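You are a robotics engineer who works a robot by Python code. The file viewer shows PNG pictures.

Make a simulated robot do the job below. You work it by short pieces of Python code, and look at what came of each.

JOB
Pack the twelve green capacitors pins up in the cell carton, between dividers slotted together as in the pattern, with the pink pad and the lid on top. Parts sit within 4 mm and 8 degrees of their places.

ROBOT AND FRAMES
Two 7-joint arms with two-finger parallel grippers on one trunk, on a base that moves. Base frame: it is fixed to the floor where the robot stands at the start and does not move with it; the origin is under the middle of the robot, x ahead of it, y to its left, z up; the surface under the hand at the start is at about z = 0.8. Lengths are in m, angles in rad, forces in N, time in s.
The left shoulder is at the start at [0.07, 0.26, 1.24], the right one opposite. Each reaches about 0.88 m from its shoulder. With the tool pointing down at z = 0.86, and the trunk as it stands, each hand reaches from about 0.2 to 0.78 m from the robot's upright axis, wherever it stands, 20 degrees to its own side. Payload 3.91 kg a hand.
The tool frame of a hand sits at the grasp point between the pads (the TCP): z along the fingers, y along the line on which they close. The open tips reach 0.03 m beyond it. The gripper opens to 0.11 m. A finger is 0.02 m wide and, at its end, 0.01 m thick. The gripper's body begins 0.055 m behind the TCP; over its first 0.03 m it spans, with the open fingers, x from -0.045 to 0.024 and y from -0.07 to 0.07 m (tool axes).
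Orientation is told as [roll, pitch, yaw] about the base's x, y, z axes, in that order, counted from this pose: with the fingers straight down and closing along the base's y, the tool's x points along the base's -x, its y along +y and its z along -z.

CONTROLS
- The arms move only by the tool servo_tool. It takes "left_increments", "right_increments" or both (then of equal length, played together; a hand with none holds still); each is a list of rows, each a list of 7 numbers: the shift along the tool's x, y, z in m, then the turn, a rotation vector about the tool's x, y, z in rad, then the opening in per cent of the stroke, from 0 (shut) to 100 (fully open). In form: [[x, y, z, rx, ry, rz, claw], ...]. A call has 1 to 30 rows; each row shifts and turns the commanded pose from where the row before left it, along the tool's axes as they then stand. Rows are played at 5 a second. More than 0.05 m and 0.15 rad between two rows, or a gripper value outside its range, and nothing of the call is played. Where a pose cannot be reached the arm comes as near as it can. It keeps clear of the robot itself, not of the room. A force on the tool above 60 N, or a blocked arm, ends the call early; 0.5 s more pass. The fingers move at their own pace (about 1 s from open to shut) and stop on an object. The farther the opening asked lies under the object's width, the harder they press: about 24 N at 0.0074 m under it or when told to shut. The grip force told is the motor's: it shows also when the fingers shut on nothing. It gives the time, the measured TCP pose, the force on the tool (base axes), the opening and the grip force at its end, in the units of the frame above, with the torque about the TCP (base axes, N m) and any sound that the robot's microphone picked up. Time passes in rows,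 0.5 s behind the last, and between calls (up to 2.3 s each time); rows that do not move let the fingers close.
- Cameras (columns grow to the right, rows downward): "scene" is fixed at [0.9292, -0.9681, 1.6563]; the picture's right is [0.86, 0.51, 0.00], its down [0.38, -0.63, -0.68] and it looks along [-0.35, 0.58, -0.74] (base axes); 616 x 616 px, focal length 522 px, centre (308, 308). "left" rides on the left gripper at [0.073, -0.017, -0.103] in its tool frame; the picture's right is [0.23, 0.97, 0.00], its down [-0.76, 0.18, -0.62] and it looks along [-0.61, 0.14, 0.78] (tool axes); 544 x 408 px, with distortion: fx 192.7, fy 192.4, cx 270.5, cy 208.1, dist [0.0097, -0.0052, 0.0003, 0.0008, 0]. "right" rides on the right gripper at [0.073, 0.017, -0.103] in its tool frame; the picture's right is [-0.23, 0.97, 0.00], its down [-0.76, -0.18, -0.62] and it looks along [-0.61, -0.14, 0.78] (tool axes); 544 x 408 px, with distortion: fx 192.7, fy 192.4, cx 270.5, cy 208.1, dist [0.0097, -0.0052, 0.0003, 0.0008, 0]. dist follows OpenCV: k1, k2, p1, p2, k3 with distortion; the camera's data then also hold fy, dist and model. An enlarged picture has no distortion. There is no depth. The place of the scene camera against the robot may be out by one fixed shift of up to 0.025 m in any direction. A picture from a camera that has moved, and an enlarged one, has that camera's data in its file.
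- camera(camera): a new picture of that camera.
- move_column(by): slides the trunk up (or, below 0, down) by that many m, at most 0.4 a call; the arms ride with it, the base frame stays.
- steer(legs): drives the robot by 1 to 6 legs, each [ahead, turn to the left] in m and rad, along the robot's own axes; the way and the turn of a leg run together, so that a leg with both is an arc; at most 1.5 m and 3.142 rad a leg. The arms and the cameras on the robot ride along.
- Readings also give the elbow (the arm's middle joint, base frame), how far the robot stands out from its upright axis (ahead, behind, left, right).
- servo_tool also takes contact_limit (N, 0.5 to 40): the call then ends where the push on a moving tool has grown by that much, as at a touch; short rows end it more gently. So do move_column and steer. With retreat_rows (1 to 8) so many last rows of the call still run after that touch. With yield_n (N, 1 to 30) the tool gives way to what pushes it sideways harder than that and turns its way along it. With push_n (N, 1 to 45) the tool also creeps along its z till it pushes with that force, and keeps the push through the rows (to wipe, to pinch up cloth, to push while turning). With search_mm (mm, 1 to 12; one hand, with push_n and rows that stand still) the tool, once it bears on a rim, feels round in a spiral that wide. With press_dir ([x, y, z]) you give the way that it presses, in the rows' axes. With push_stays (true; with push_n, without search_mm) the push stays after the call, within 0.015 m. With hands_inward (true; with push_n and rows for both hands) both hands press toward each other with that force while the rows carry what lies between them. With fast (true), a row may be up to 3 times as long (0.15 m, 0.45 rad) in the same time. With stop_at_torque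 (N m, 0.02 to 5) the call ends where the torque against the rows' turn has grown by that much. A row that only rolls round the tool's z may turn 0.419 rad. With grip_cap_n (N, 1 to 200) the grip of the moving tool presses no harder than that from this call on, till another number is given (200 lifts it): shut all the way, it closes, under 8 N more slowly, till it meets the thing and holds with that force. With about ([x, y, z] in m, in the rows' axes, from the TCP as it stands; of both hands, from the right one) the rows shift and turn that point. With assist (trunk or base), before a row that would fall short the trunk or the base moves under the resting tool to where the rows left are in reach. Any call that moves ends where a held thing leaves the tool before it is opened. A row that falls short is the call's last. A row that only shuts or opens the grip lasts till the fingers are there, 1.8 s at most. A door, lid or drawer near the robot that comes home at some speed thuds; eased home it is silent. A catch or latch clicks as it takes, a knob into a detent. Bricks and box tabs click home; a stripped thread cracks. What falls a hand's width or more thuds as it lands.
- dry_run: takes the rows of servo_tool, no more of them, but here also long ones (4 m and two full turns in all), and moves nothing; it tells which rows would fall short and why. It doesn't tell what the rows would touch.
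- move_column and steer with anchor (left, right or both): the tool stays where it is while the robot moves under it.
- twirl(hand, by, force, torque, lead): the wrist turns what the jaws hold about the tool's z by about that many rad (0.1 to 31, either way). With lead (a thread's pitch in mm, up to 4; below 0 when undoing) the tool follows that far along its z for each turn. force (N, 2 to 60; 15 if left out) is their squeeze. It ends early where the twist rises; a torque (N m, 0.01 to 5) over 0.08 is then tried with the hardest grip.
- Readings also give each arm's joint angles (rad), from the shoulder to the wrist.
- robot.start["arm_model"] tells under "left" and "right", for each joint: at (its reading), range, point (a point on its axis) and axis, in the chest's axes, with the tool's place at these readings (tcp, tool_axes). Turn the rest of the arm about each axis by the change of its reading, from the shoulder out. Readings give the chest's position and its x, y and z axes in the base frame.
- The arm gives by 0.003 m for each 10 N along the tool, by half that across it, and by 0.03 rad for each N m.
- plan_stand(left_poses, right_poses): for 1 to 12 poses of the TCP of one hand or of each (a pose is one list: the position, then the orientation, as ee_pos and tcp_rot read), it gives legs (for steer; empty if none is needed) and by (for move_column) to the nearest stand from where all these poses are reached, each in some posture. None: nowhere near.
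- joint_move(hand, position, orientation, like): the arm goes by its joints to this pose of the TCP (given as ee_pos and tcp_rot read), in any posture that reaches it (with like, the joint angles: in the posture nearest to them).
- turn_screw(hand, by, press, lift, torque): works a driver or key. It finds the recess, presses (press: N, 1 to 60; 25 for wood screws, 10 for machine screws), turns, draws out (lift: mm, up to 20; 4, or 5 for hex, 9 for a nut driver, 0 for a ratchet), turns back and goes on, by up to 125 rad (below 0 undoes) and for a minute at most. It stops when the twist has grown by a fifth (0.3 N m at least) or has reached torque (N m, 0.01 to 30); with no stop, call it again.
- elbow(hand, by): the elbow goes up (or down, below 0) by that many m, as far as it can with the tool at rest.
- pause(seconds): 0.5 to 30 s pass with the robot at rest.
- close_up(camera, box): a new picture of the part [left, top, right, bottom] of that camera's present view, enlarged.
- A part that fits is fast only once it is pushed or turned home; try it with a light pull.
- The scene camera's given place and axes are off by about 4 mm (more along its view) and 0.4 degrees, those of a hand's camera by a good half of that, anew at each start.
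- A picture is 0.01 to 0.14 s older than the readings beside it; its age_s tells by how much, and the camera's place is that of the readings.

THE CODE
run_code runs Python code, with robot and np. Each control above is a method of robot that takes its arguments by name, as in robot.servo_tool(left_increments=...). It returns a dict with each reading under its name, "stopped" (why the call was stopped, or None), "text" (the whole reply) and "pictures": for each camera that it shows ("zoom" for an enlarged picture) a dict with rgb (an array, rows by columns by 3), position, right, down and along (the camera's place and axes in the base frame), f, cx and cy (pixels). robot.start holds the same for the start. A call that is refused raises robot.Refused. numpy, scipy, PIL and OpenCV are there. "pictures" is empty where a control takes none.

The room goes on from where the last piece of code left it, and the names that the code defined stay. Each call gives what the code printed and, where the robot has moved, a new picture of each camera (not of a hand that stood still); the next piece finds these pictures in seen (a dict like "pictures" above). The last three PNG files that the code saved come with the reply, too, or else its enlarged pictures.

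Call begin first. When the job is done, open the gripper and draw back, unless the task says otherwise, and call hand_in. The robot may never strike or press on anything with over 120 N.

Request:
begin()

```text
The code runs in /workdir/runs/start0.
t: 0.0
left_ee_pos: [0.5648, 0.3859, 1.1152]
left_tcp_rot: [0.001, -0.003, 0.0]
left_wrist_force: [0.3, 0.8, 0.0]
left_ft_torque: [0.01, -0.03, 0.0]
left_width: 0.1102
left_grasp_force: 0.0
left_joint angles: [2.115, 0.693, -2.089, 1.478, -1.459, 0.421, 2.271]
left_elbow: [0.3433, 0.4809, 1.3845]
right_ee_pos: [0.3483, -0.4289, 1.0765]
right_tcp_rot: [0.0, 0.0, -0.001]
right_wrist_force: [0.8, -0.9, -1.0]
right_ft_torque: [0.01, 0.01, -0.01]
right_width: 0.11
right_grasp_force: 0.0
right_joint angles: [-0.37, 2.155, 0.325, 2.361, -1.1, 0.3, 2.639]
right_elbow: [0.1764, -0.5695, 1.4334]
trunk travel left (down, up): [-0.75, 0.19]
robot x, y, heading: [0.0001, 0.0013, -0.001]
stands out: [0.618, 0.284, 0.564, 0.653]
chest position: [-0.0005, 0.0, 1.2392]
chest axes: [[1.0, 0.0, -0.0002], [0.0, 1.0, 0.0], [0.0002, 0.0, 1.0]]
at 0 s; pictures: scene, right, left
```

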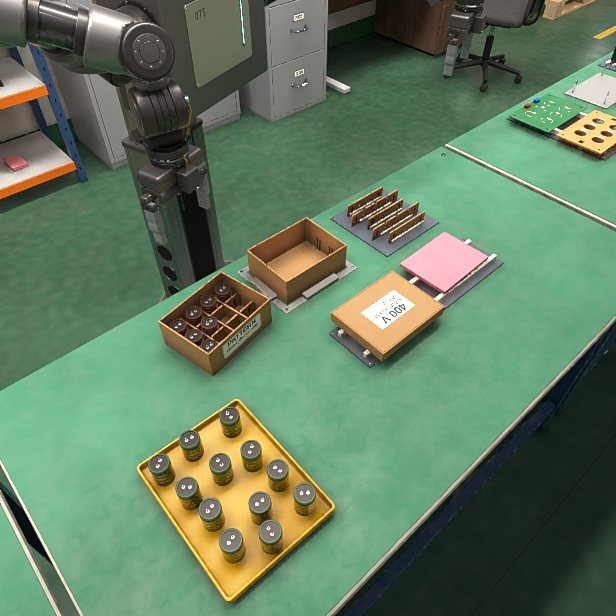

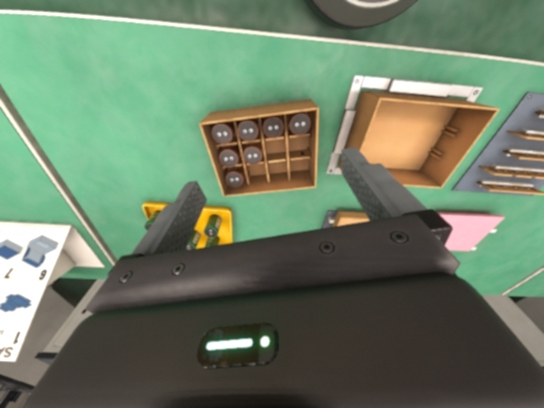

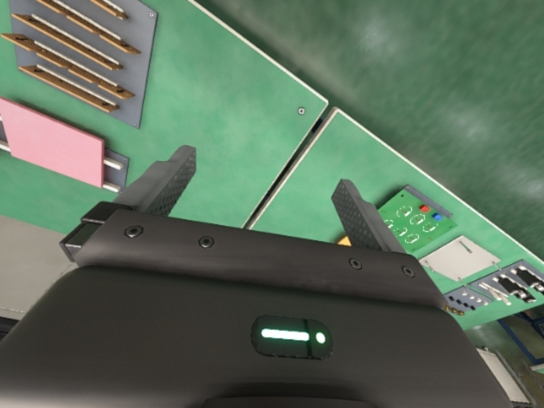

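```python
import numpy as np
from PIL import Image
print(robot.start.keys())
print({k:(v if k!='rgb' else v.shape) for k,v in robot.start['pictures']['scene'].items()})
print({k:(v if k!='rgb' else v.shape) for k,v in robot.start['pictures']['right'].items()})
print({k:(v if k!='rgb' else v.shape) for k,v in robot.start['pictures']['left'].items()})
print(robot.start['arm_model'])
a=robot.close_up(camera='scene',box=[150,260,280,390])
b=robot.close_up(camera='scene',box=[235,200,365,330])
c=robot.close_up(camera='scene',box=[325,160,445,280])
print({k:(v if k!='rgb' else v.shape) for k,v in c['pictures']['zoom'].items()})
```

```text
dict_keys(['stopped', 'text', 't', 'left_ee_pos', 'left_tcp_rot', 'left_wrist_force', 'left_ft_torque', 'left_width', 'left_grasp_force', 'left_joint angles', 'left_elbow', 'right_ee_pos', 'right_tcp_rot', 'right_wrist_force', 'right_ft_torque', 'right_width', 'right_grasp_force', 'right_joint angles', 'right_elbow', 'trunk travel left (down, up)', 'robot x, y, heading', 'stands out', 'chest position', 'chest axes', 'pictures', 'arm_model'])
{'position': array([ 0.9292, -0.9681,  1.6563]), 'right': array([0.8583, 0.5132, 0.    ]), 'down': array([ 0.3786, -0.6332, -0.6751]), 'along': array([-0.3465,  0.5794, -0.7377]), 'f': 522.5, 'cx': 308.0, 'cy': 308.0, 'age_s': 0.039, 'rgb': (616, 616, 3)}
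{'position': array([ 0.2763, -0.4112,  1.1791]), 'right': array([2.276e-01, 9.738e-01, 5.000e-04]), 'down': array([ 0.7618, -0.1784,  0.6227]), 'along': array([ 0.6065, -0.1414, -0.7824]), 'f': 192.7, 'cx': 270.5, 'cy': 208.1, 'fy': 192.4, 'dist': array([ 0.0097, -0.0052,  0.0003,  0.0008,  0.    ]), 'model': 'radial', 'age_s': 0.035, 'rgb': (408, 544, 3)}
{'position': array([0.4914, 0.3689, 1.2184]), 'right': array([-2.277e-01,  9.738e-01, -2.000e-04]), 'down': array([0.7608, 0.1781, 0.624 ]), 'along': array([ 0.6076,  0.1419, -0.7814]), 'f': 192.7, 'cx': 270.5, 'cy': 208.1, 'fy': 192.4, 'dist': array([ 0.0097, -0.0052,  0.0003,  0.0008,  0.    ]), 'model': 'radial', 'age_s': 0.027, 'rgb': (408, 544, 3)}
{'left': {'at': [2.11482, 0.69307, -2.08986, 1.47864, -1.45997, 0.42045, 2.27155], 'range': [[-1.15192, 2.96706], [-0.40143, 2.56563], [-2.56563, 2.56563], [0.03491, 2.51327], [-1.46608, 1.46608], [-2.00713, 2.00713], [-3.00197, 3.00197]], 'point': [[0.0698, 0.1878, 0.0001], [0.0698, 0.2602, 0.0001], [0.1445, 0.3327, 0.0453], [0.3415, 0.4812, 0.1465], [0.5429, 0.3622, 0.1361], [0.5634, 0.3864, 0.0653], [0.5635, 0.3864, 0.0103]], 'axis': [[0.0, -1.0, 0.0], [-0.5178, 0.0, 0.8555], [-0.6582, -0.6389, -0.3983], [0.1785, 0.3815, -0.907], [-0.5881, -0.6977, -0.4092], [-0.7643, 0.6449, -0.0011], [-0.0016, -0.0002, 1.0]], 'slides': [False, False, False, False, False, False, False], 'tcp': [0.5637, 0.3864, -0.1247], 'tool_axes': [[-1.0, 0.0001, -0.0016], [0.0001, 1.0, 0.0002], [0.0016, 0.0002, -1.0]]}, 'right': {'at': [-0.36966, 2.15635, 0.32393, 2.36143, -1.09903, 0.29967, 2.63859], 'range': [[-1.15192, 2.96706], [-0.40143, 2.56563], [-2.56563, 2.56563], [0.03491, 2.51327], [-1.46608, 1.46608], [-2.00713, 2.00713], [-3.00197, 3.00197]], 'point': [[0.0698, -0.1877, 0.0001], [0.0698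, -0.2601, 0.0001], [0.0925, -0.3547, 0.0586], [0.1757, -0.57, 0.1922], [0.3287, -0.4181, 0.1008], [0.3488, -0.4291, 0.0267], [0.3488, -0.429, -0.0283]], 'axis': [[0.0, -1.0, 0.0], [-0.9325, 0.0, 0.3612], [0.1996, -0.8334, 0.5153], [-0.0115, 0.5239, 0.8517], [0.8369, -0.4611, 0.295], [0.4823, 0.876, 0.0012], [0.0004, 0.0012, -1.0]], 'slides': [False, False, False, False, False, False, False], 'tcp': [0.3488, -0.4288, -0.1633], 'tool_axes': [[-1.0, 0.0003, -0.0004], [0.0003, 1.0, 0.0012], [0.0004, 0.0012, -1.0]]}}
{'position': array([ 0.9292, -0.9681,  1.6563]), 'right': array([0.8583, 0.5132, 0.    ]), 'down': array([ 0.3786, -0.6332, -0.6751]), 'along': array([-0.3465,  0.5794, -0.7377]), 'f': 2682.3, 'cx': -87.3, 'cy': 759.7, 'age_s': 0.039, 'rgb': (616, 616, 3)}
at 0 s; pictures: 002_zoom.png, 003_zoom.png, 004_zoom.png
```

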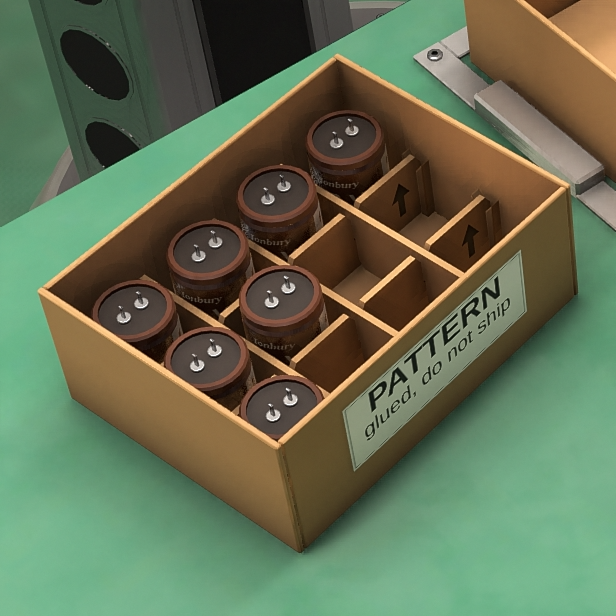

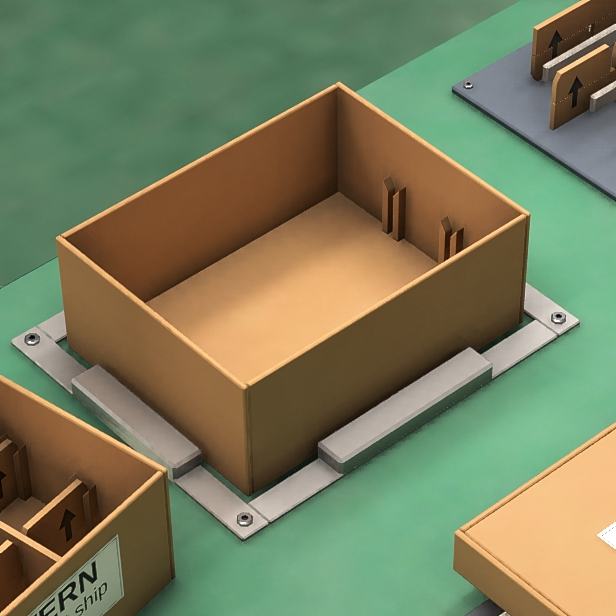

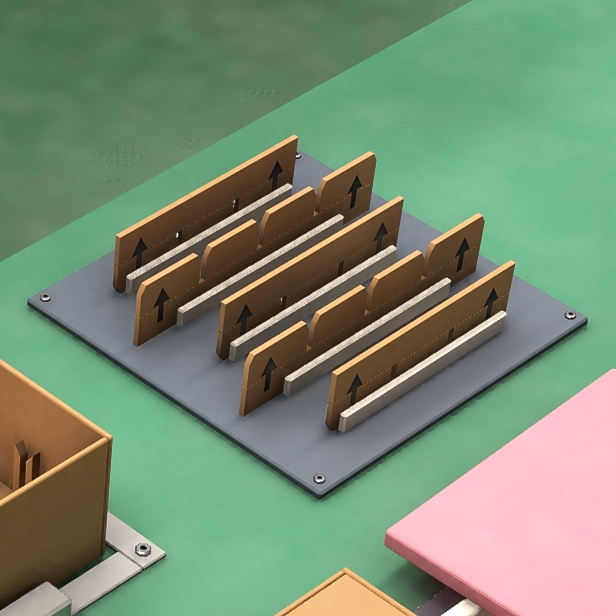

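```python
a=robot.close_up(camera='scene',box=[320,255,450,385])
b=robot.close_up(camera='scene',box=[390,205,510,325])
c=robot.close_up(camera='scene',box=[130,390,345,605])
```

```text
at 0 s; pictures: 005_zoom.png, 006_zoom.png, 007_zoom.png
```

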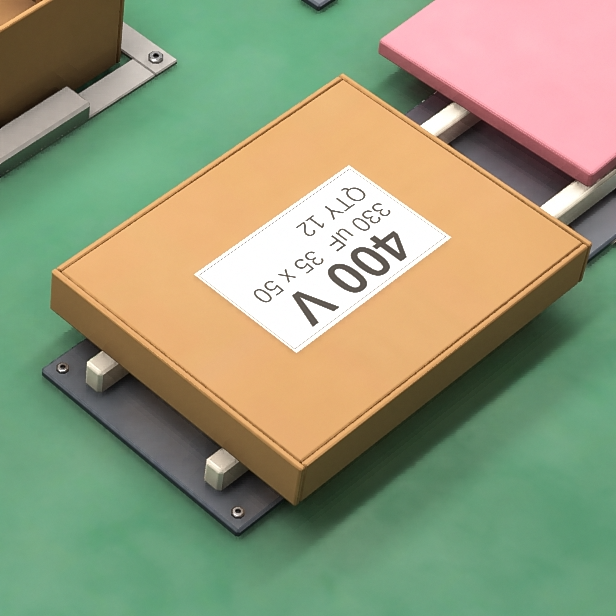

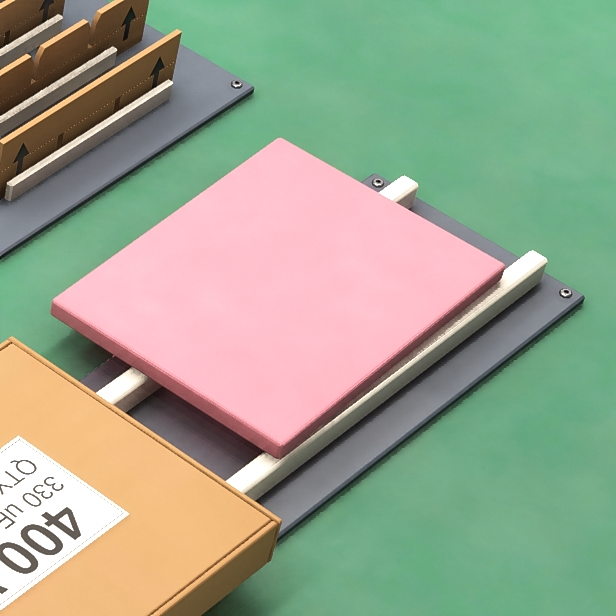

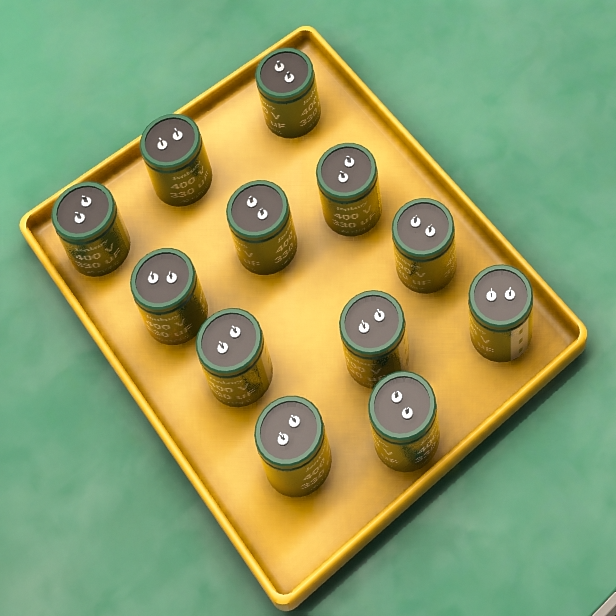

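```python
import cv2
from scipy.spatial.transform import Rotation as Rot
from PIL import ImageDraw
np.set_printoptions(precision=4,suppress=True,linewidth=160)
R0=np.diag([-1.,1,-1])
def rpy2R(r): return Rot.from_euler('xyz',r).as_matrix()@R0
def R2rpy(R): return Rot.from_matrix(R@R0.T).as_euler('xyz')
def ray(pic,u,v):
    if 'dist' in pic and pic['dist'] is not None and np.any(pic['dist']):
        K=np.array([[pic['f'],0,pic['cx']],[0,pic.get('fy',pic['f']),pic['cy']],[0,0,1]])
        x,y=cv2.undistortPoints(np.array([[[u,v]]],float),K,np.array(pic['dist']))[0,0]
    else:
        x=(u-pic['cx'])/pic['f'];y=(v-pic['cy'])/pic.get('fy',pic['f'])
    d=x*np.array(pic['right'])+y*np.array(pic['down'])+np.array(pic['along'])
    return np.array(pic['position']),d/np.linalg.norm(d)
def onz(pic,u,v,z):
    o,d=ray(pic,u,v); return o+d*(z-o[2])/d[2]
def proj(pic,P):
    P=np.atleast_2d(P)-pic['position']
    c=np.stack([P@pic['right'],P@pic['down'],P@pic['along']],1)
    x=c[:,0]/c[:,2];y=c[:,1]/c[:,2]
    if 'dist' in pic and pic['dist'] is not None:
        k1,k2,p1,p2,k3=pic['dist'];r2=x*x+y*y
        s=1+k1*r2+k2*r2*r2+k3*r2**3
        x,y=x*s+2*p1*x*y+p2*(r2+2*x*x),y*s+p1*(r2+2*y*y)+2*p2*x*y
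    return np.stack([x*pic['f']+pic['cx'],y*pic.get('fy',pic['f'])+pic['cy']],1)
def tri(obs):
    A=np.zeros((3,3));b=np.zeros(3);rs=[]
    for pic,u,v in obs:
        o,d=ray(pic,u,v);M=np.eye(3)-np.outer(d,d);A+=M;b+=M@o;rs.append((o,M))
    p=np.linalg.solve(A,b)
    return p,[round(float(np.linalg.norm(M@(p-o))),4) for o,M in rs]
S0=robot.start['pictures']['scene']
def zs(box,u,v):
    s=(box[2]-box[0])/616
    return box[0]+u*s,box[1]+v*s
def show(name,box,pts,z):
    P=np.array([onz(S0,*zs(box,*p),z) for p in pts]);print(name);print(P)
    print(' lens',np.linalg.norm(P-np.roll(P,-1,0),axis=1))
show('carton top',[235,200,365,330],[(58,237),(338,83),(529,213),(247,387)],0.865)
show('carton bot',[235,200,365,330],[(250,495),(525,320)],0.8)
show('pattern top',[150,260,280,390],[(39,291),(337,56),(571,186),(279,446)],0.865)
show('lid top',[320,255,450,385],[(52,271),(343,74),(590,244),(302,468)],0.84)
show('pad top',[390,205,510,325],[(51,303),(279,138),(505,267),(279,447)],0.83)
show('rack',[325,160,445,280],[(27,300),(299,148),(588,319),(320,495)],0.803)
show('long',[325,160,445,280],[(140,285),(196,254),(373,152),(250,352),(482,214)],0.84)
show('short',[325,160,445,280],[(117,236),(296,136),(221,301),(402,197),(331,373),(513,261)],0.84)
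show('tray',[130,390,345,605],[(20,220),(308,26),(588,335),(285,610)],0.81)
show('caps',[130,390,345,605],[(285,73),(171,142),(84,210),(347,170),(258,208),(423,227),(163,278),(501,295),(229,340),(372,322),(403,405),(290,431)],0.853)
```

```text
carton top
[[ 0.3462 -0.2637  0.865 ]
 [ 0.4005 -0.0919  0.865 ]
 [ 0.5328 -0.1316  0.865 ]
 [ 0.4795 -0.3037  0.865 ]]
 lens [0.1802 0.1382 0.1802 0.1392]
carton bot
[[ 0.4827 -0.3096  0.8   ]
 [ 0.5372 -0.1366  0.8   ]]
 lens [0.1814 0.1814]
pattern top
[[ 0.3184 -0.5321  0.865 ]
 [ 0.3389 -0.3521  0.865 ]
 [ 0.4777 -0.3655  0.865 ]
 [ 0.4569 -0.5452  0.865 ]]
 lens [0.1812 0.1395 0.1809 0.1391]
lid top
[[ 0.5934 -0.3124  0.84  ]
 [ 0.651  -0.1303  0.84  ]
 [ 0.7924 -0.1745  0.84  ]
 [ 0.7357 -0.3552  0.84  ]]
 lens [0.1911 0.1481 0.1894 0.1486]
pad top
[[ 0.6533 -0.0907  0.83  ]
 [ 0.6996  0.073   0.83  ]
 [ 0.822   0.0384  0.83  ]
 [ 0.7747 -0.124   0.83  ]]
 lens [0.1701 0.1272 0.1691 0.1259]
rack
[[ 0.415   0.0057  0.803 ]
 [ 0.4771  0.198   0.803 ]
 [ 0.667   0.1383  0.803 ]
 [ 0.6068 -0.0528  0.803 ]]
 lens [0.2022 0.199  0.2003 0.2005]
long
[[ 0.4792  0.0024  0.84  ]
 [ 0.4916  0.0389  0.84  ]
 [ 0.5313  0.164   0.84  ]
 [ 0.5486 -0.0167  0.84  ]
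 [ 0.601   0.143   0.84  ]]
 lens [0.0386 0.1313 0.1815 0.1681 0.1861]
short
[[ 0.4508  0.0318  0.84  ]
 [ 0.4908  0.1564  0.84  ]
 [ 0.5191  0.0115  0.84  ]
 [ 0.5603  0.1355  0.84  ]
 [ 0.5885 -0.0111  0.84  ]
 [ 0.6294  0.1147  0.84  ]]
 lens [0.1309 0.1477 0.1307 0.1493 0.1322 0.1969]
tray
[[ 0.4693 -0.7715  0.81  ]
 [ 0.5371 -0.5726  0.81  ]
 [ 0.7951 -0.6575  0.81  ]
 [ 0.7311 -0.8585  0.81  ]]
 lens [0.2102 0.2716 0.2109 0.2759]
caps
[[ 0.5648 -0.6272  0.853 ]
 [ 0.5349 -0.6993  0.853 ]
 [ 0.5198 -0.7582  0.853 ]
 [ 0.6346 -0.6606  0.853 ]
 [ 0.6045 -0.7062  0.853 ]
 [ 0.6918 -0.6673  0.853 ]
 [ 0.5846 -0.7663  0.853 ]
 [ 0.7502 -0.6784  0.853 ]
 [ 0.6374 -0.7748  0.853 ]
 [ 0.6979 -0.7272  0.853 ]
 [ 0.7367 -0.7552  0.853 ]
 [ 0.6938 -0.7961  0.853 ]]
 lens [0.0781 0.0608 0.1506 0.0546 0.0956 0.1459 0.1875 0.1484 0.077  0.0478 0.0592 0.2125]
at 0 s; pictures: none, as the robot has not moved
```

```python
ST=dict(robot.start)
CL={'left':100.,'right':100.}
def upd(r):
    for k,v in r.items():
        if k not in('pictures',): ST[k]=v
    return r
def pose(h): return np.array(ST[h+'_ee_pos'],float),rpy2R(ST[h+'_tcp_rot'])
def rows_between(p0,Ra,p1,Rb,claw,step=0.03,rstep=0.12,n=None):
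    rv=Rot.from_matrix(Ra.T@Rb).as_rotvec()
    if n is None: n=int(max(1,np.ceil(np.linalg.norm(p1-p0)/step),np.ceil(np.linalg.norm(rv)/rstep)))
    rows=[];R=Ra.copy();dR=Rot.from_rotvec(rv/n).as_matrix()
    for i in range(n):
        rows.append([*map(float,R.T@((p1-p0)/n)),*map(float,rv/n),float(claw)]);R=R@dR
    return rows
def brief(h):
    print(h,'t',ST['t'],'pos',np.array(ST[h+'_ee_pos']),'rot',np.array(ST[h+'_tcp_rot']),'F',ST[h+'_wrist_force'],'T',ST[h+'_ft_torque'],'w',ST[h+'_width'],'g',ST[h+'_grasp_force'],'stop',ST['stopped'])
def path_rows(h,wps,claw=None,step=0.03,rstep=0.12):
    p,R=pose(h);rows=[]
    c=CL[h] if claw is None else claw
    for w in wps:
        q=np.array(w[0],float);Q=R if w[1] is None else (w[1] if np.shape(w[1])==(3,3) else rpy2R(w[1]))
        rows+=rows_between(p,R,q,Q,c,step,rstep);p,R=q,Q
    return rows,c
def path(h,wps,claw=None,step=0.03,rstep=0.12,quiet=False,**kw):
    rows,c=path_rows(h,wps,claw,step,rstep);CL[h]=c
    for i in range(0,len(rows),30):
        r=upd(robot.servo_tool(**{h+'_increments':rows[i:i+30]},**kw))
        if r['stopped']: break
    if not quiet or r['stopped']: brief(h)
    return r
def go(h,p,R=None,**kw): return path(h,[(p,R)],**kw)
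def dry(h,wps):
    rows,c=path_rows(h,wps,None,4,6.)
    return robot.dry_run(**{h+'_increments':rows})['text']
for uv in [(0,390),(160,302),(443,147),(616,340),(330,616)]: print(onz(S0,*uv,0.8))
print(dry('right',[([0.44,-0.2,1.0],[0,0,-0.3])]))
print(dry('left',[([0.54,0.07,1.0],[0,0,-0.3])]))
```

```text
[ 0.1243 -0.7879  0.8   ]
[ 0.2324 -0.4504  0.8   ]
[0.5389 0.4984 0.8   ]
[ 1.1299 -0.0414  0.8   ]
[ 0.8635 -0.7964  0.8   ]
right hand would fall short: row 1 (row 1: joint 2, 7 at its end (1 is at the shoulder); short by 0.163 m and 0.192 rad; another posture of the arm reaches the last pose; with assist the robot looks for a place from which the rows are in reach)
every row is in reach
at 0 s; pictures: scene
```

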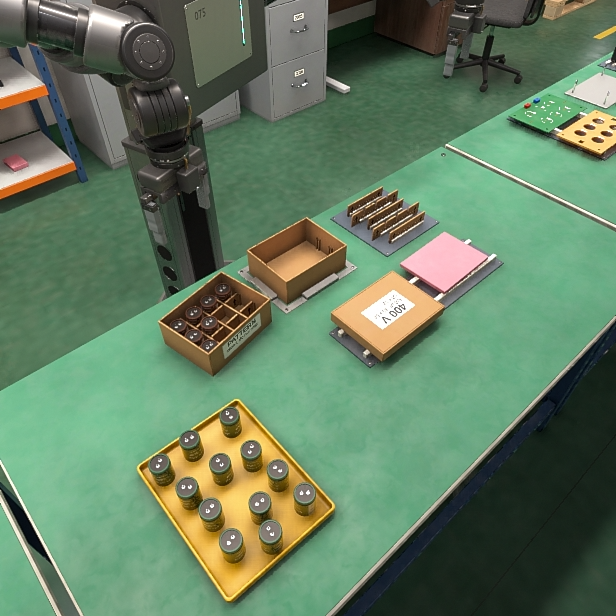

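```python
from scipy.optimize import least_squares
AM=robot.start['arm_model']
def fk(h,q,full=False):
    m=AM[h];R=np.eye(3);t=np.zeros(3);pts=[]
    for i in range(7):
        a=np.array(m['axis'][i]);a=a/np.linalg.norm(a);p=np.array(m['point'][i])
        pts.append(R@p+t)
        Ri=Rot.from_rotvec(a*(q[i]-m['at'][i])).as_matrix()
        t=R@(p-Ri@p)+t;R=R@Ri
    P=R@np.array(m['tcp'])+t;Q=R@np.array(m['tool_axes']).T
    return (P,Q,np.array(pts)) if full else (P,Q)
def chest(): return np.array(ST['chest position']),np.array(ST['chest axes']).T
def mkchest(x,y,th,z): return np.array([x,y,z]),Rot.from_euler('z',th).as_matrix()
def ik(h,p,R,q0,ch=None,w=0.02):
    c,C=chest() if ch is None else ch
    pl=C.T@(np.array(p)-c);Rl=C.T@R
    rg=np.array(AM[h]['range']);mid=rg.mean(1);half=(rg[:,1]-rg[:,0])/2
    def f(q):
        P,Q=fk(h,q);return np.r_[(P-pl)*10,Rot.from_matrix(Rl.T@Q).as_rotvec()*2,w*((q-mid)/half)**3]
    s=least_squares(f,np.clip(q0,rg[:,0]+1e-3,rg[:,1]-1e-3),bounds=(rg[:,0],rg[:,1]),max_nfev=60)
    P,Q,pts=fk(h,s.x,True)
    return s.x,np.linalg.norm(P-pl),np.linalg.norm(Rot.from_matrix(Rl.T@Q).as_rotvec()),C@pts[3]+c,np.min(np.minimum(s.x-rg[:,0],rg[:,1]-s.x))
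def iks(h,p,R,ch=None,n=10,seed=0):
    rng=np.random.default_rng(seed);rg=np.array(AM[h]['range']);out=[]
    for i in range(n):
        r=ik(h,p,R,rng.uniform(rg[:,0],rg[:,1]),ch)
        if r[1]<0.002 and r[2]<0.01 and not any(np.abs(r[0]-o[0]).max()<0.3 for o in out): out.append(r)
    return sorted(out,key=lambda r:-r[4])
import time
t0=time.time()
for h,p,y in [('right',[0.44,-0.2,0.9],1.26),('right',[0.44,-0.2,0.9],-0.31),('right',[0.44,-0.2,0.9],2.83),('right',[0.54,0.07,0.86],1.26),('left',[0.54,0.07,0.86],-1.88),('left',[0.44,-0.2,0.86],-1.88),('left',[0.44,-0.2,0.86],-0.31)]:
    print(h,p,y)
    for r in iks(h,p,rpy2R([0,0,y]),n=8): print('   ',r[0],r[3],round(r[4],2))
print(time.time()-t0)
```

```text
right [0.44, -0.2, 0.9] 1.26
    [ 1.7125  0.468  -2.0914  2.0551 -1.1069 -0.092   1.8427] [ 0.4178 -0.4068  1.2735] 0.36
right [0.44, -0.2, 0.9] -0.31
    [ 1.74    0.4534 -2.1375  2.0577 -1.0642 -0.0849 -2.8638] [ 0.4187 -0.4024  1.2822] 0.14
right [0.44, -0.2, 0.9] 2.83
    [ 1.7152  0.4666 -2.0958  2.0557 -1.1028 -0.0915  0.2737] [ 0.4179 -0.4064  1.2743] 0.36
right [0.54, 0.07, 0.86] 1.26
    [ 1.5161 -0.3064 -2.0278  0.9416 -1.1772  0.2099  1.613 ] [ 0.4204 -0.1195  1.2064] 0.09
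left [0.54, 0.07, 0.86] -1.88
    [ 1.5801  0.0771 -2.0447  1.4057 -1.1045  0.0842  1.0372] [0.4487 0.2618 1.2286] 0.36
left [0.44, -0.2, 0.86] -1.88
left [0.44, -0.2, 0.86] -0.31
2.757890224456787
at 0 s; pictures: none, as the robot has not moved
```

```python
wp=[([0.25,0.52,1.05],[0,0,-0.8]),([0.22,0.55,0.80],[0,-0.35,-1.0])]
print(dry('left',wp))
r=path('left',wp,step=0.04)
print(r['text'])
```

```text
left hand would fall short: row 1, 2 (row 1: joint 3, 5 at its end (1 is at the shoulder); short by 0.112 m and 0.244 rad; another posture of the arm reaches the last pose; with assist the robot looks for a place from which the rows are in reach)
left t 1.9 pos [0.3506 0.4777 1.07  ] rot [ 0.001  0.002 -0.545] F [0.0, 0.4, -0.9] T [0.0, 0.02, 0.0] w 0.1102 g 0.1 stop None
t: 1.9
left_ee_pos: [0.3506, 0.4777, 1.07]
left_tcp_rot: [0.001, 0.002, -0.545]
left_wrist_force: [0.0, 0.4, -0.9]
left_ft_torque: [0.0, 0.02, 0.0]
left_width: 0.1102
left_grasp_force: 0.1
left_joint angles: [2.67, 1.25, -2.546, 2.25, -1.47, 0.286, 1.883]
left_elbow: [0.1531, 0.617, 1.3473]
left hand out of reach, approached as far as the arm can: row 7 (row 7: joint 3, 5 at its end (1 is at the shoulder); short by 0.033 m and 0.07 rad)
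right_ee_pos: [0.3496, -0.4293, 1.076]
right_tcp_rot: [0.0, 0.002, -0.001]
right_wrist_force: [1.5, 0.3, 0.6]
right_ft_torque: [0.02, 0.01, -0.02]
right_width: 0.11
right_grasp_force: 0.0
right_joint angles: [-0.368, 2.157, 0.325, 2.36, -1.1, 0.302, 2.639]
right_elbow: [0.1764, -0.5695, 1.4334]
left joints allow a turn about the tool's z of: [4.887, -1.047]
trunk travel left (down, up): [-0.75, 0.19]
robot x, y, heading: [0.0001, 0.0013, -0.001]
stands out: [0.405, 0.284, 0.693, 0.653]
chest position: [0.0012, -0.0, 1.2385]
chest axes: [[1.0, -0.0001, -0.001], [0.0001, 1.0, 0.0003], [0.001, -0.0003, 1.0]]
at 2 s; pictures: scene, left
```

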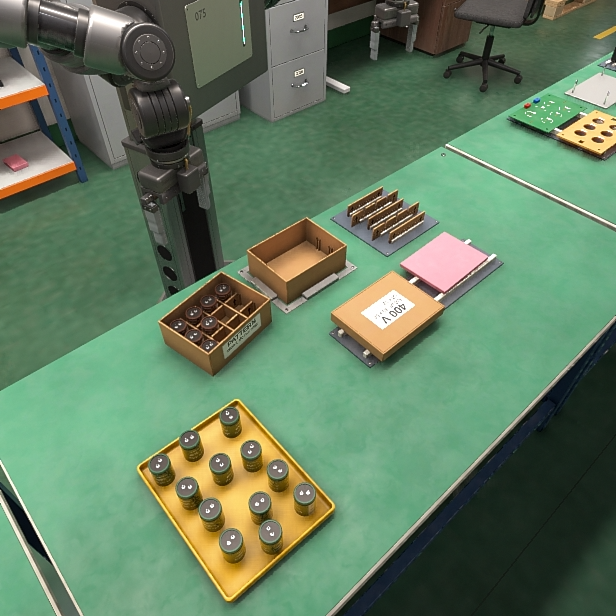

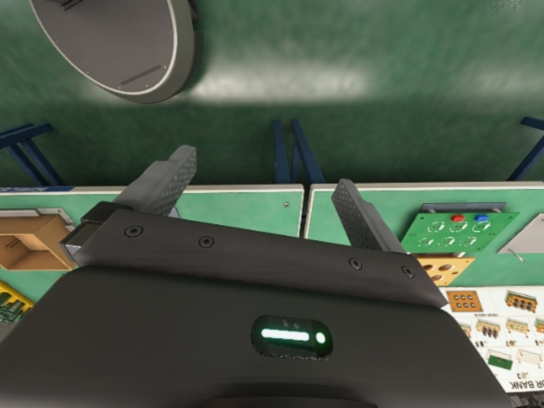

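```python
p=[0.30,0.52,0.80];o=[0,-0.3,-0.9]
for r in iks('left',p,rpy2R(o),n=10): print('   ',r[0],r[3],round(r[4],2))
print(dry('left',[([0.34,0.5,0.95],[0,-0.1,-0.7]),(p,o)]))
```

```text
[ 0.1674  1.5743 -0.9631  1.9305 -0.5674 -0.0653  0.8892] [0.0925 0.6386 1.2178] 0.58
    [ 1.5875  0.5626  2.3744  1.8937  1.0848 -0.1746  1.3937] [0.3799 0.4802 1.2213] 0.19
    [ 2.9179  1.5651  2.5656  1.9308 -0.5625 -0.0647  0.8904] [0.0931 0.6386 1.2186] 0.0
every row is in reach
at 2 s; pictures: scene
```

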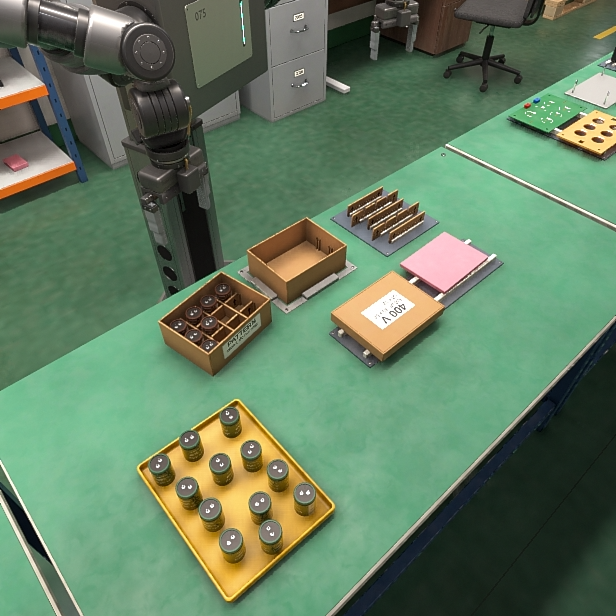

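```python
r=path('left',[([0.34,0.5,0.95],[0,-0.1,-0.7]),(p,o)],step=0.04)
z=robot.close_up(camera='left',box=[0,0,400,260])
```

```text
left t 4.2 pos [0.2983 0.5199 0.7996] rot [ 0.002 -0.3   -0.901] F [0.2, -0.2, -0.3] T [0.01, 0.01, 0.0] w 0.1102 g 0.0 stop None
at 4 s; pictures: scene, left, 017_zoom.png
```

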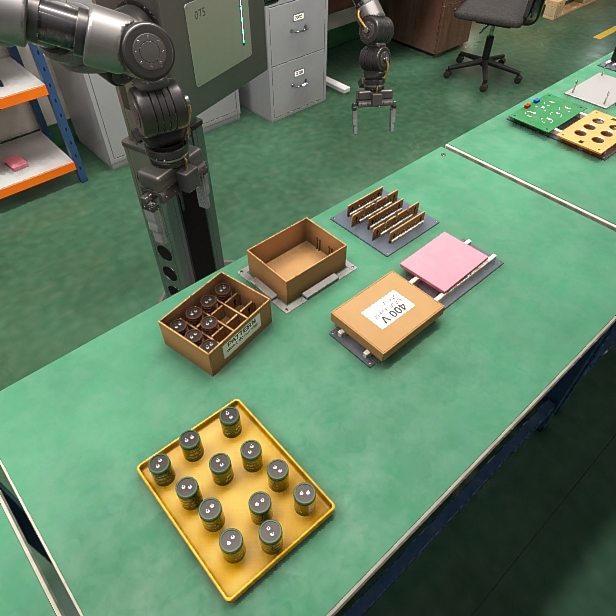

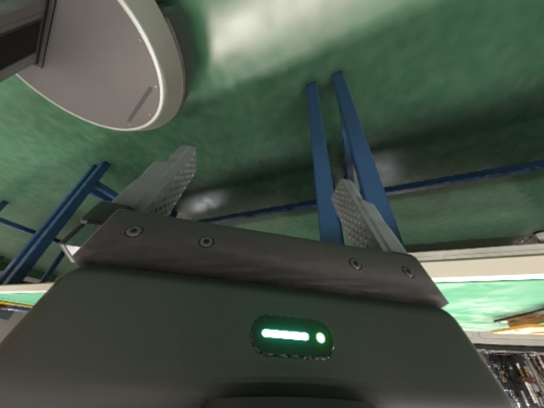

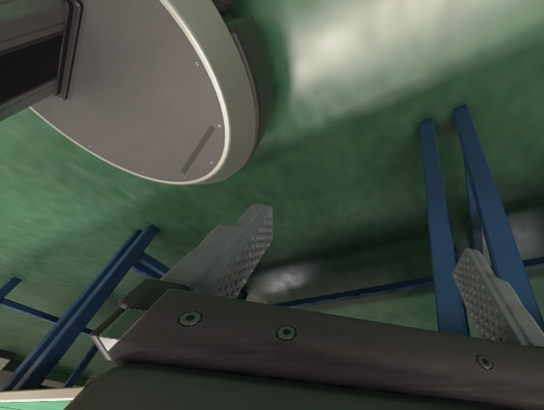

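```python
L=seen['left']
TH=-0.309
U=np.array([np.cos(TH),np.sin(TH),0]);V=np.array([-np.sin(TH),np.cos(TH),0]);Z=np.array([0,0,1.])
def T(u,v,z): return u*U+v*V+z*Z
def toT(p): p=np.array(p); return np.stack([p@U,p@V,p@Z],-1)
for uv in [(312,83),(337,72),(106,163),(95,166)]: print(toT(onz(L,*uv,0.0)))
r=path('left',[([0.36,0.48,0.95],[0,-0.1,-0.7]),([0.48,0.36,1.03],[0,0,-1.0])],step=0.04)
r=upd(robot.steer(legs=[[0,TH],[0.06,0]]))
print(r['text'])
```

```text
[0.4042 0.6006 0.    ]
[0.3987 0.6983 0.    ]
[ 0.4207 -0.7288  0.    ]
[ 0.4144 -0.8319  0.    ]
left t 6.8 pos [0.4799 0.3603 1.0305] rot [-0.006  0.    -1.002] F [-0.8, 0.6, -0.1] T [-0.04, -0.03, -0.01] w 0.1102 g 0.0 stop None
t: 9.5
left_ee_pos: [0.6222, 0.1801, 1.0325]
left_tcp_rot: [-0.005, -0.002, -1.311]
left_wrist_force: [-0.5, 0.7, 0.5]
left_ft_torque: [-0.04, -0.08, -0.02]
left_width: 0.1102
left_grasp_force: 0.1
left_joint angles: [2.056, 0.841, -2.122, 1.96, -1.286, 0.232, 1.634]
left_elbow: [0.5183, 0.3827, 1.3526]
right_ee_pos: [0.2555, -0.5321, 1.0784]
right_tcp_rot: [0.0, -0.001, -0.312]
right_wrist_force: [-0.9, -0.7, -0.2]
right_ft_torque: [-0.03, -0.01, -0.02]
right_width: 0.11
right_grasp_force: 0.0
right_joint angles: [-0.368, 2.157, 0.323, 2.36, -1.098, 0.302, 2.637]
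right_elbow: [0.0481, -0.612, 1.4328]
trunk travel left (down, up): [-0.75, 0.19]
robot x, y, heading: [0.0537, -0.0169, -0.312]
stands out: [0.543, 0.284, 0.605, 0.652]
chest position: [0.0536, -0.0164, 1.2397]
chest axes: [[0.9523, -0.305, 0.0023], [0.305, 0.9523, -0.0001], [-0.0021, 0.0008, 1.0]]
at 9 s; pictures: scene, right, left
```

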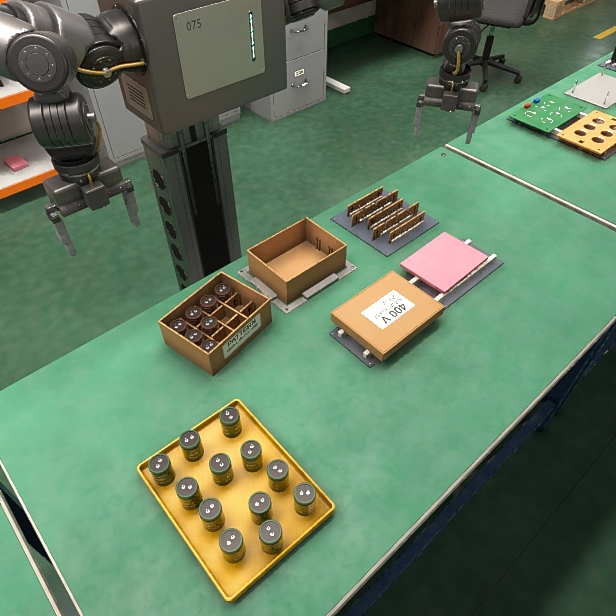

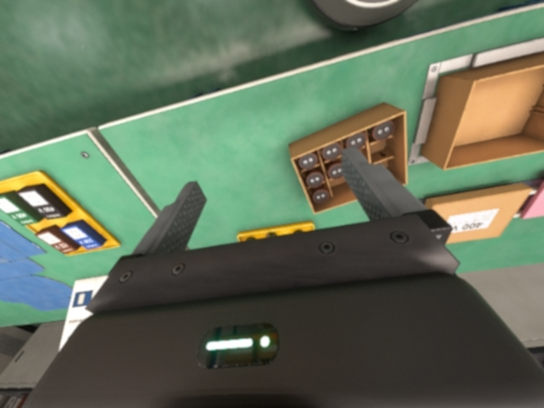

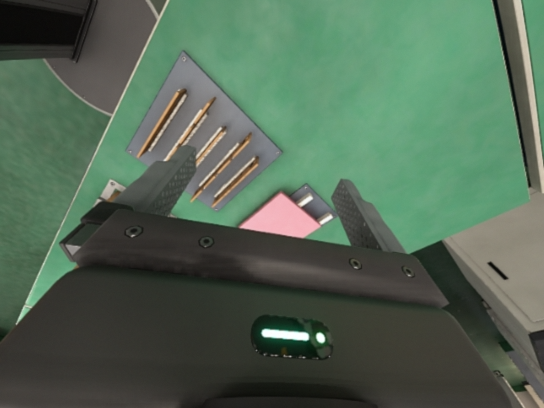

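```python
def RT(yaw,pitch=0.,roll=0.): return rpy2R([roll,pitch,TH+np.radians(yaw)])
def goT(h,uvz,yaw=None,pitch=0.,**kw): return go(h,T(*uvz),None if yaw is None else RT(yaw,pitch),**kw)
VIEWS={}
def snap(h,name=None):
    r=upd(robot.camera(camera=h));p=r['pictures'][h];p['cam']=h
    if name: VIEWS[name]=p
    return p
def zoom_at(h,P,w,name=None,pic=None):
    if pic is None: pic=snap(h)
    H,W=pic['rgb'].shape[:2]
    u,v=proj(pic,P)[0];hh=w*H/W
    l=int(np.clip(u-w/2,0,W-w));t=int(np.clip(v-hh/2,0,H-hh))
    r=robot.close_up(camera=h,box=[l,t,int(l+w),int(t+hh)]);z=r['pictures']['zoom'];z['cam']=h
    if name: VIEWS[name]=z
    return z
def save(img,name): Image.fromarray(np.asarray(img,np.uint8)).save(name)
def mosaic(imgs,cols,name):
    h=max(i.shape[0] for i in imgs);w=max(i.shape[1] for i in imgs);rows=-(-len(imgs)//cols)
    M=np.zeros((h*rows,w*cols,3),np.uint8)
    for k,i in enumerate(imgs): M[k//cols*h:k//cols*h+i.shape[0],k%cols*w:k%cols*w+i.shape[1]]=i
    save(M,name)
RK=T(0.493,0.235,0.82)
goT('left',(0.493,0.20,0.96),-90,step=0.04)
zoom_at('left',RK,280,'r1')
goT('left',(0.53,0.235,0.96),-20,step=0.04)
zoom_at('left',RK,280,'r2')
print({k:(v if k!='rgb' else v.shape) for k,v in VIEWS['r2'].items()})
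```

```text
left t 10.9 pos [0.5299 0.0374 0.9585] rot [-0.004  0.004 -1.878] F [-0.1, 0.0, 0.4] T [0.01, -0.01, 0.01] w 0.1102 g 0.0 stop None
left t 13.6 pos [0.5788 0.0638 0.9585] rot [-0.003 -0.008 -0.658] F [-0.4, -0.7, 0.2] T [-0.02, 0.0, 0.01] w 0.1102 g 0.1 stop None
{'position': array([0.5096, 0.0954, 1.0613]), 'right': array([ 0.4181,  0.9084, -0.0032]), 'down': array([ 0.7081, -0.3237,  0.6275]), 'along': array([ 0.569 , -0.2646, -0.7786]), 'f': 374.7, 'cx': 283.5, 'cy': 405.7, 'age_s': 0.042, 'rgb': (410, 544, 3), 'cam': 'left'}
at 14 s; pictures: scene, left, 024_zoom.png, 027_zoom.png
```

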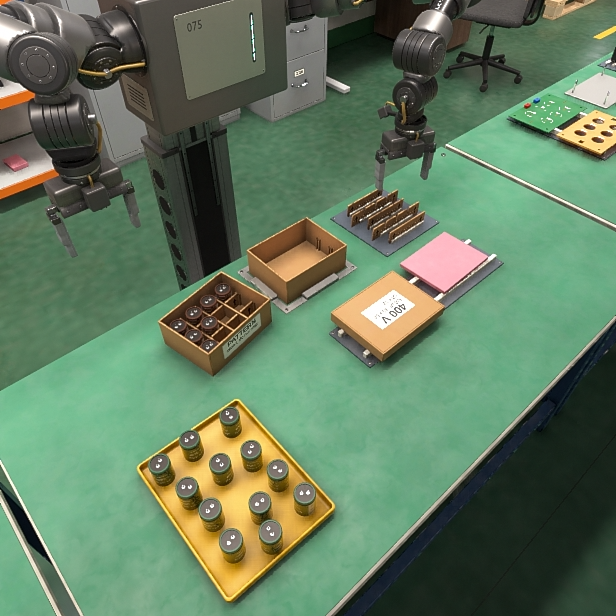

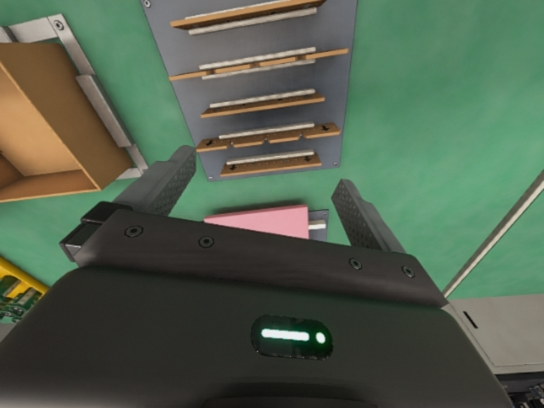

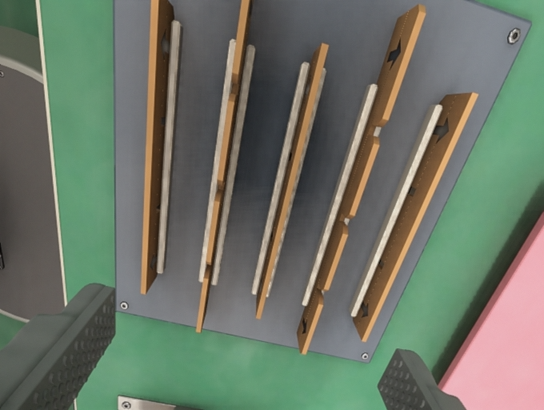

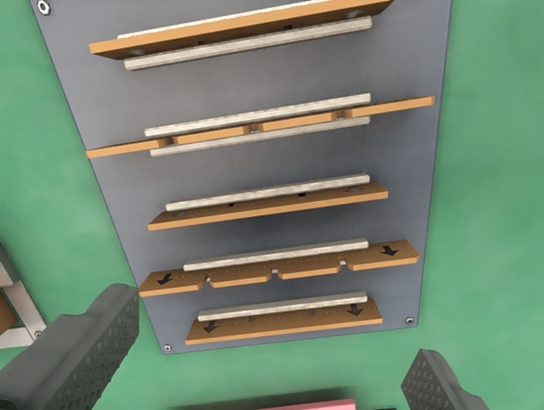

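```python
def projU(pic,P):
    q={k:v for k,v in pic.items() if k!='dist'};return proj(q,P)
def hires(h,pts,name=None,s=4,pic=None,margin=6):
    if pic is None: pic=snap(h)
    H,W=pic['rgb'].shape[:2]
    uv=proj(pic,np.array(pts));lo=np.maximum(uv.min(0)-margin,0).astype(int);hi=np.minimum(uv.max(0)+margin,[W,H]).astype(int)
    tw=int(W/s);th=int(H/s)
    nx=int(max(1,np.ceil((hi[0]-lo[0]-6)/(tw-6))));ny=int(max(1,np.ceil((hi[1]-lo[1]-6)/(th-6))))
    F=pic['f']*s;cx=(pic['cx']-lo[0])*s;cy=(pic['cy']-lo[1])*s
    size=(int((hi[0]-lo[0])*s),int((hi[1]-lo[1])*s))
    acc=np.zeros((size[1],size[0],3),np.float32);ws=np.zeros((size[1],size[0]),np.float32)
    for l in np.linspace(lo[0],max(lo[0],hi[0]-tw),nx):
        for t in np.linspace(lo[1],max(lo[1],hi[1]-th),ny):
            l_=int(min(l,W-tw));t_=int(min(t,H-th))
            z=robot.close_up(camera=h,box=[l_,t_,l_+tw,t_+th])['pictures']['zoom']
            k=F/z['f'];M=np.array([[k,0,cx-k*z['cx']],[0,k,cy-k*z['cy']]])
            hh,ww=z['rgb'].shape[:2]
            wt=np.minimum.outer(np.minimum(np.arange(hh),np.arange(hh)[::-1]),np.minimum(np.arange(ww),np.arange(ww)[::-1])).astype(np.float32)
            wt=np.minimum(wt,15)
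            w_=cv2.warpAffine(wt,M,size)
            acc+=cv2.warpAffine(z['rgb'].astype(np.float32),M,size,borderMode=cv2.BORDER_REPLICATE)*w_[...,None];ws+=w_
    out=dict(position=z['position'],right=z['right'],down=z['down'],along=z['along'],f=F,cx=cx,cy=cy,rgb=np.clip(acc/np.maximum(ws,1e-6)[...,None],0,255).astype(np.uint8),cam=h)
    if h!='scene': out['tool']=pose(h)
    if name: VIEWS[name]=out
    return out
def boxT(u0,u1,v0,v1,z0,z1): return [T(u,v,z) for u in(u0,u1) for v in(v0,v1) for z in(z0,z1)]
CAL={'left':np.zeros(6),'right':np.zeros(6),'scene':np.zeros(6)}
def corr(pic,d=None):
    d=CAL[pic['cam']] if d is None else d
    A=np.array([pic['right'],pic['down'],pic['along']]).T
    uu,_,vv=np.linalg.svd(A);A=uu@vv
    B=A@Rot.from_rotvec(d[3:6]).as_matrix()
    q=dict(pic);q['position']=np.array(pic['position'])+A@d[:3];q['right'],q['down'],q['along']=B.T
    return q
def ortho(pic,z,u0,u1,v0,v1,res=0.00025,grid=0.01,c=True):
    # picture: right = -v, up = +u  (as seen by the robot from above)
    if c: pic=corr(pic)
    us=u1-np.arange(int(round((u1-u0)/res)))*res;vs=v1-np.arange(int(round((v1-v0)/res)))*res
    P=us[:,None,None]*U+vs[None,:,None]*V+z*Z
    uv=proj(pic,P.reshape(-1,3)).reshape(len(us),len(vs),2).astype(np.float32)
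    im=cv2.remap(pic['rgb'],uv[...,0],uv[...,1],cv2.INTER_CUBIC)
    if grid:
        for u in np.arange(np.ceil(u0/grid)*grid,u1,grid):
            y=int(round((u1-u)/res));cv2.line(im,(0,y),(8,y),(255,255,0),1);cv2.putText(im,'%d'%round(u*1000),(10,y+4),0,0.35,(255,255,0),1)
            for v in np.arange(np.ceil(v0/grid)*grid,v1,grid):
                cv2.circle(im,(int(round((v1-v)/res)),y),1,(0,255,255),-1)
        for v in np.arange(np.ceil(v0/grid)*grid,v1,grid):
            x=int(round((v1-v)/res));cv2.line(im,(x,0),(x,8),(255,255,0),1);cv2.putText(im,'%d'%round(v*1000),(x-12,20),0,0.35,(255,255,0),1)
    return im
RKB=boxT(0.385,0.60,0.125,0.345,0.8,0.845)
CTB=boxT(0.385,0.575,-0.17,0.06,0.8,0.865)
t0=time.time()
goT('left',(0.48,0.235,0.97),-20,step=0.04)
a=hires('left',RKB,'r2',s=3)
goT('left',(0.493,0.245,0.97),-90,step=0.04)
b=hires('left',RKB,'r1',s=3)
print(time.time()-t0,a['rgb'].shape,b['rgb'].shape)
save(a['rgb'],'a.png');save(b['rgb'],'b.png')
```

```text
left t 14.5 pos [0.5281 0.0768 0.9729] rot [ 0.002 -0.001 -0.658] F [0.0, 0.0, -0.6] T [0.0, 0.04, -0.03] w 0.1102 g 0.0 stop None
left t 17.2 pos [0.5454 0.0837 0.967 ] rot [-0.002  0.004 -1.885] F [-0.5, -0.8, 0.4] T [0.01, -0.04, -0.01] w 0.1102 g 0.0 stop None
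19.20364284515381 (678, 789, 3) (696, 768, 3)
at 17 s; pictures: scene, left, a.png, b.png
```

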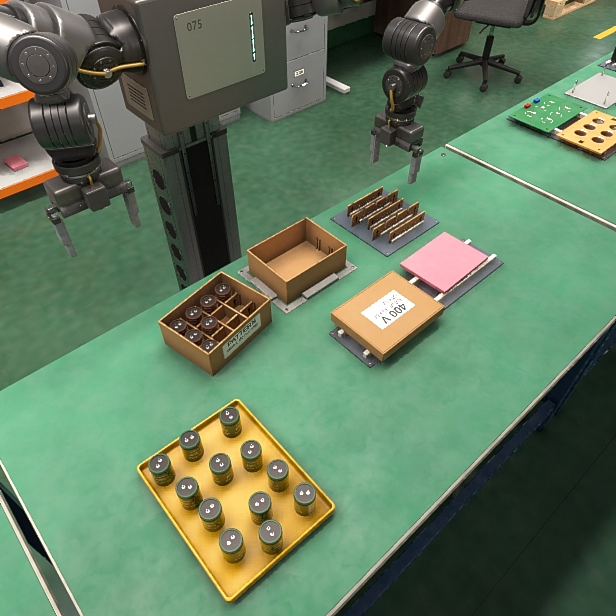

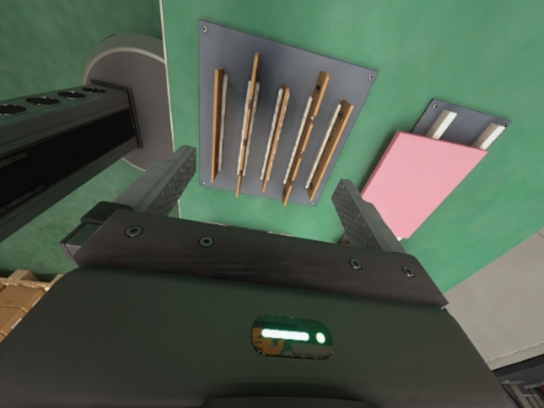

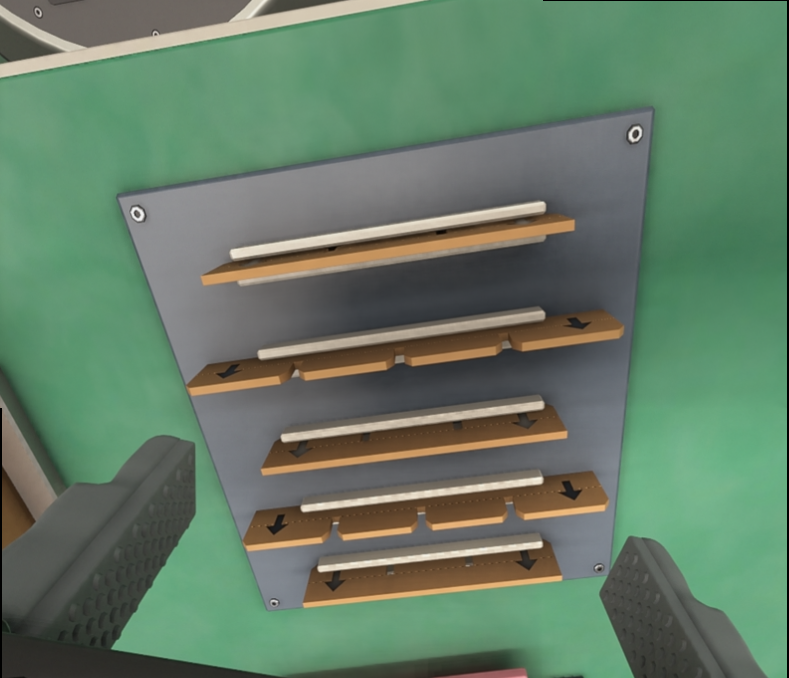

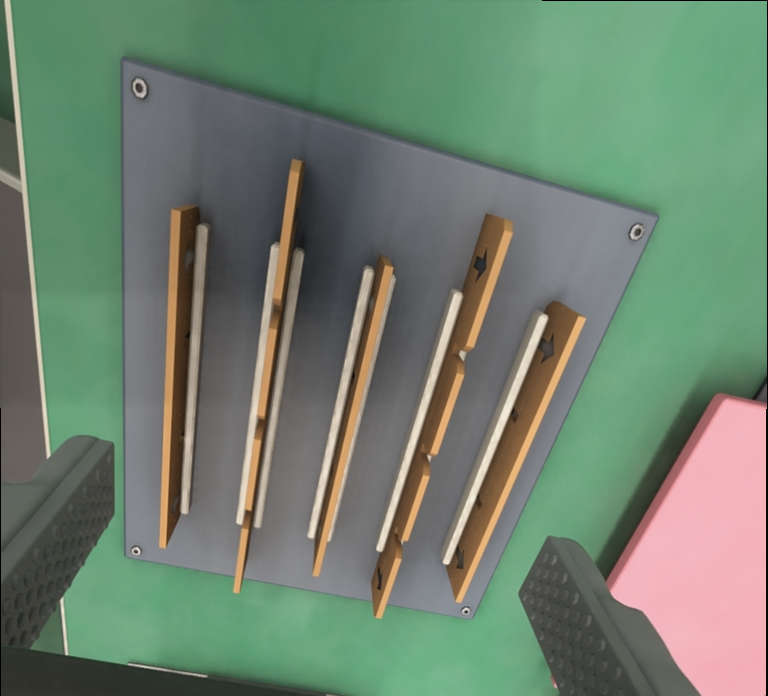

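```python
goT('left',(0.50,0.225,0.97),-165,step=0.04)
a=hires('left',RKB,'r3',s=3)
goT('left',(0.48,-0.05,0.98),-165,step=0.04)
b=hires('left',CTB,'c3',s=3)
goT('left',(0.48,-0.045,0.98),-90,step=0.04)
c=hires('left',CTB,'c1',s=3)
save(a['rgb'],'a.png');save(b['rgb'],'b.png');save(c['rgb'],'c.png')
```

```text
left t 19.9 pos [0.5422 0.0627 0.9714] rot [-0.001  0.002  3.097] F [-0.6, -0.3, 0.2] T [-0.01, -0.02, 0.0] w 0.1102 g 0.0 stop None
left t 22.0 pos [ 0.4443 -0.1932  0.9796] rot [ 0.001 -0.006  3.099] F [-0.9, -0.3, -0.9] T [-0.02, -0.04, 0.0] w 0.1102 g 0.0 stop None
left t 24.6 pos [ 0.4436 -0.1889  0.9791] rot [ 0.002 -0.004 -1.884] F [0.2, 0.0, -0.1] T [-0.02, 0.0, 0.0] w 0.1102 g 0.0 stop None
at 25 s; pictures: scene, left, a.png, b.png, c.png
```

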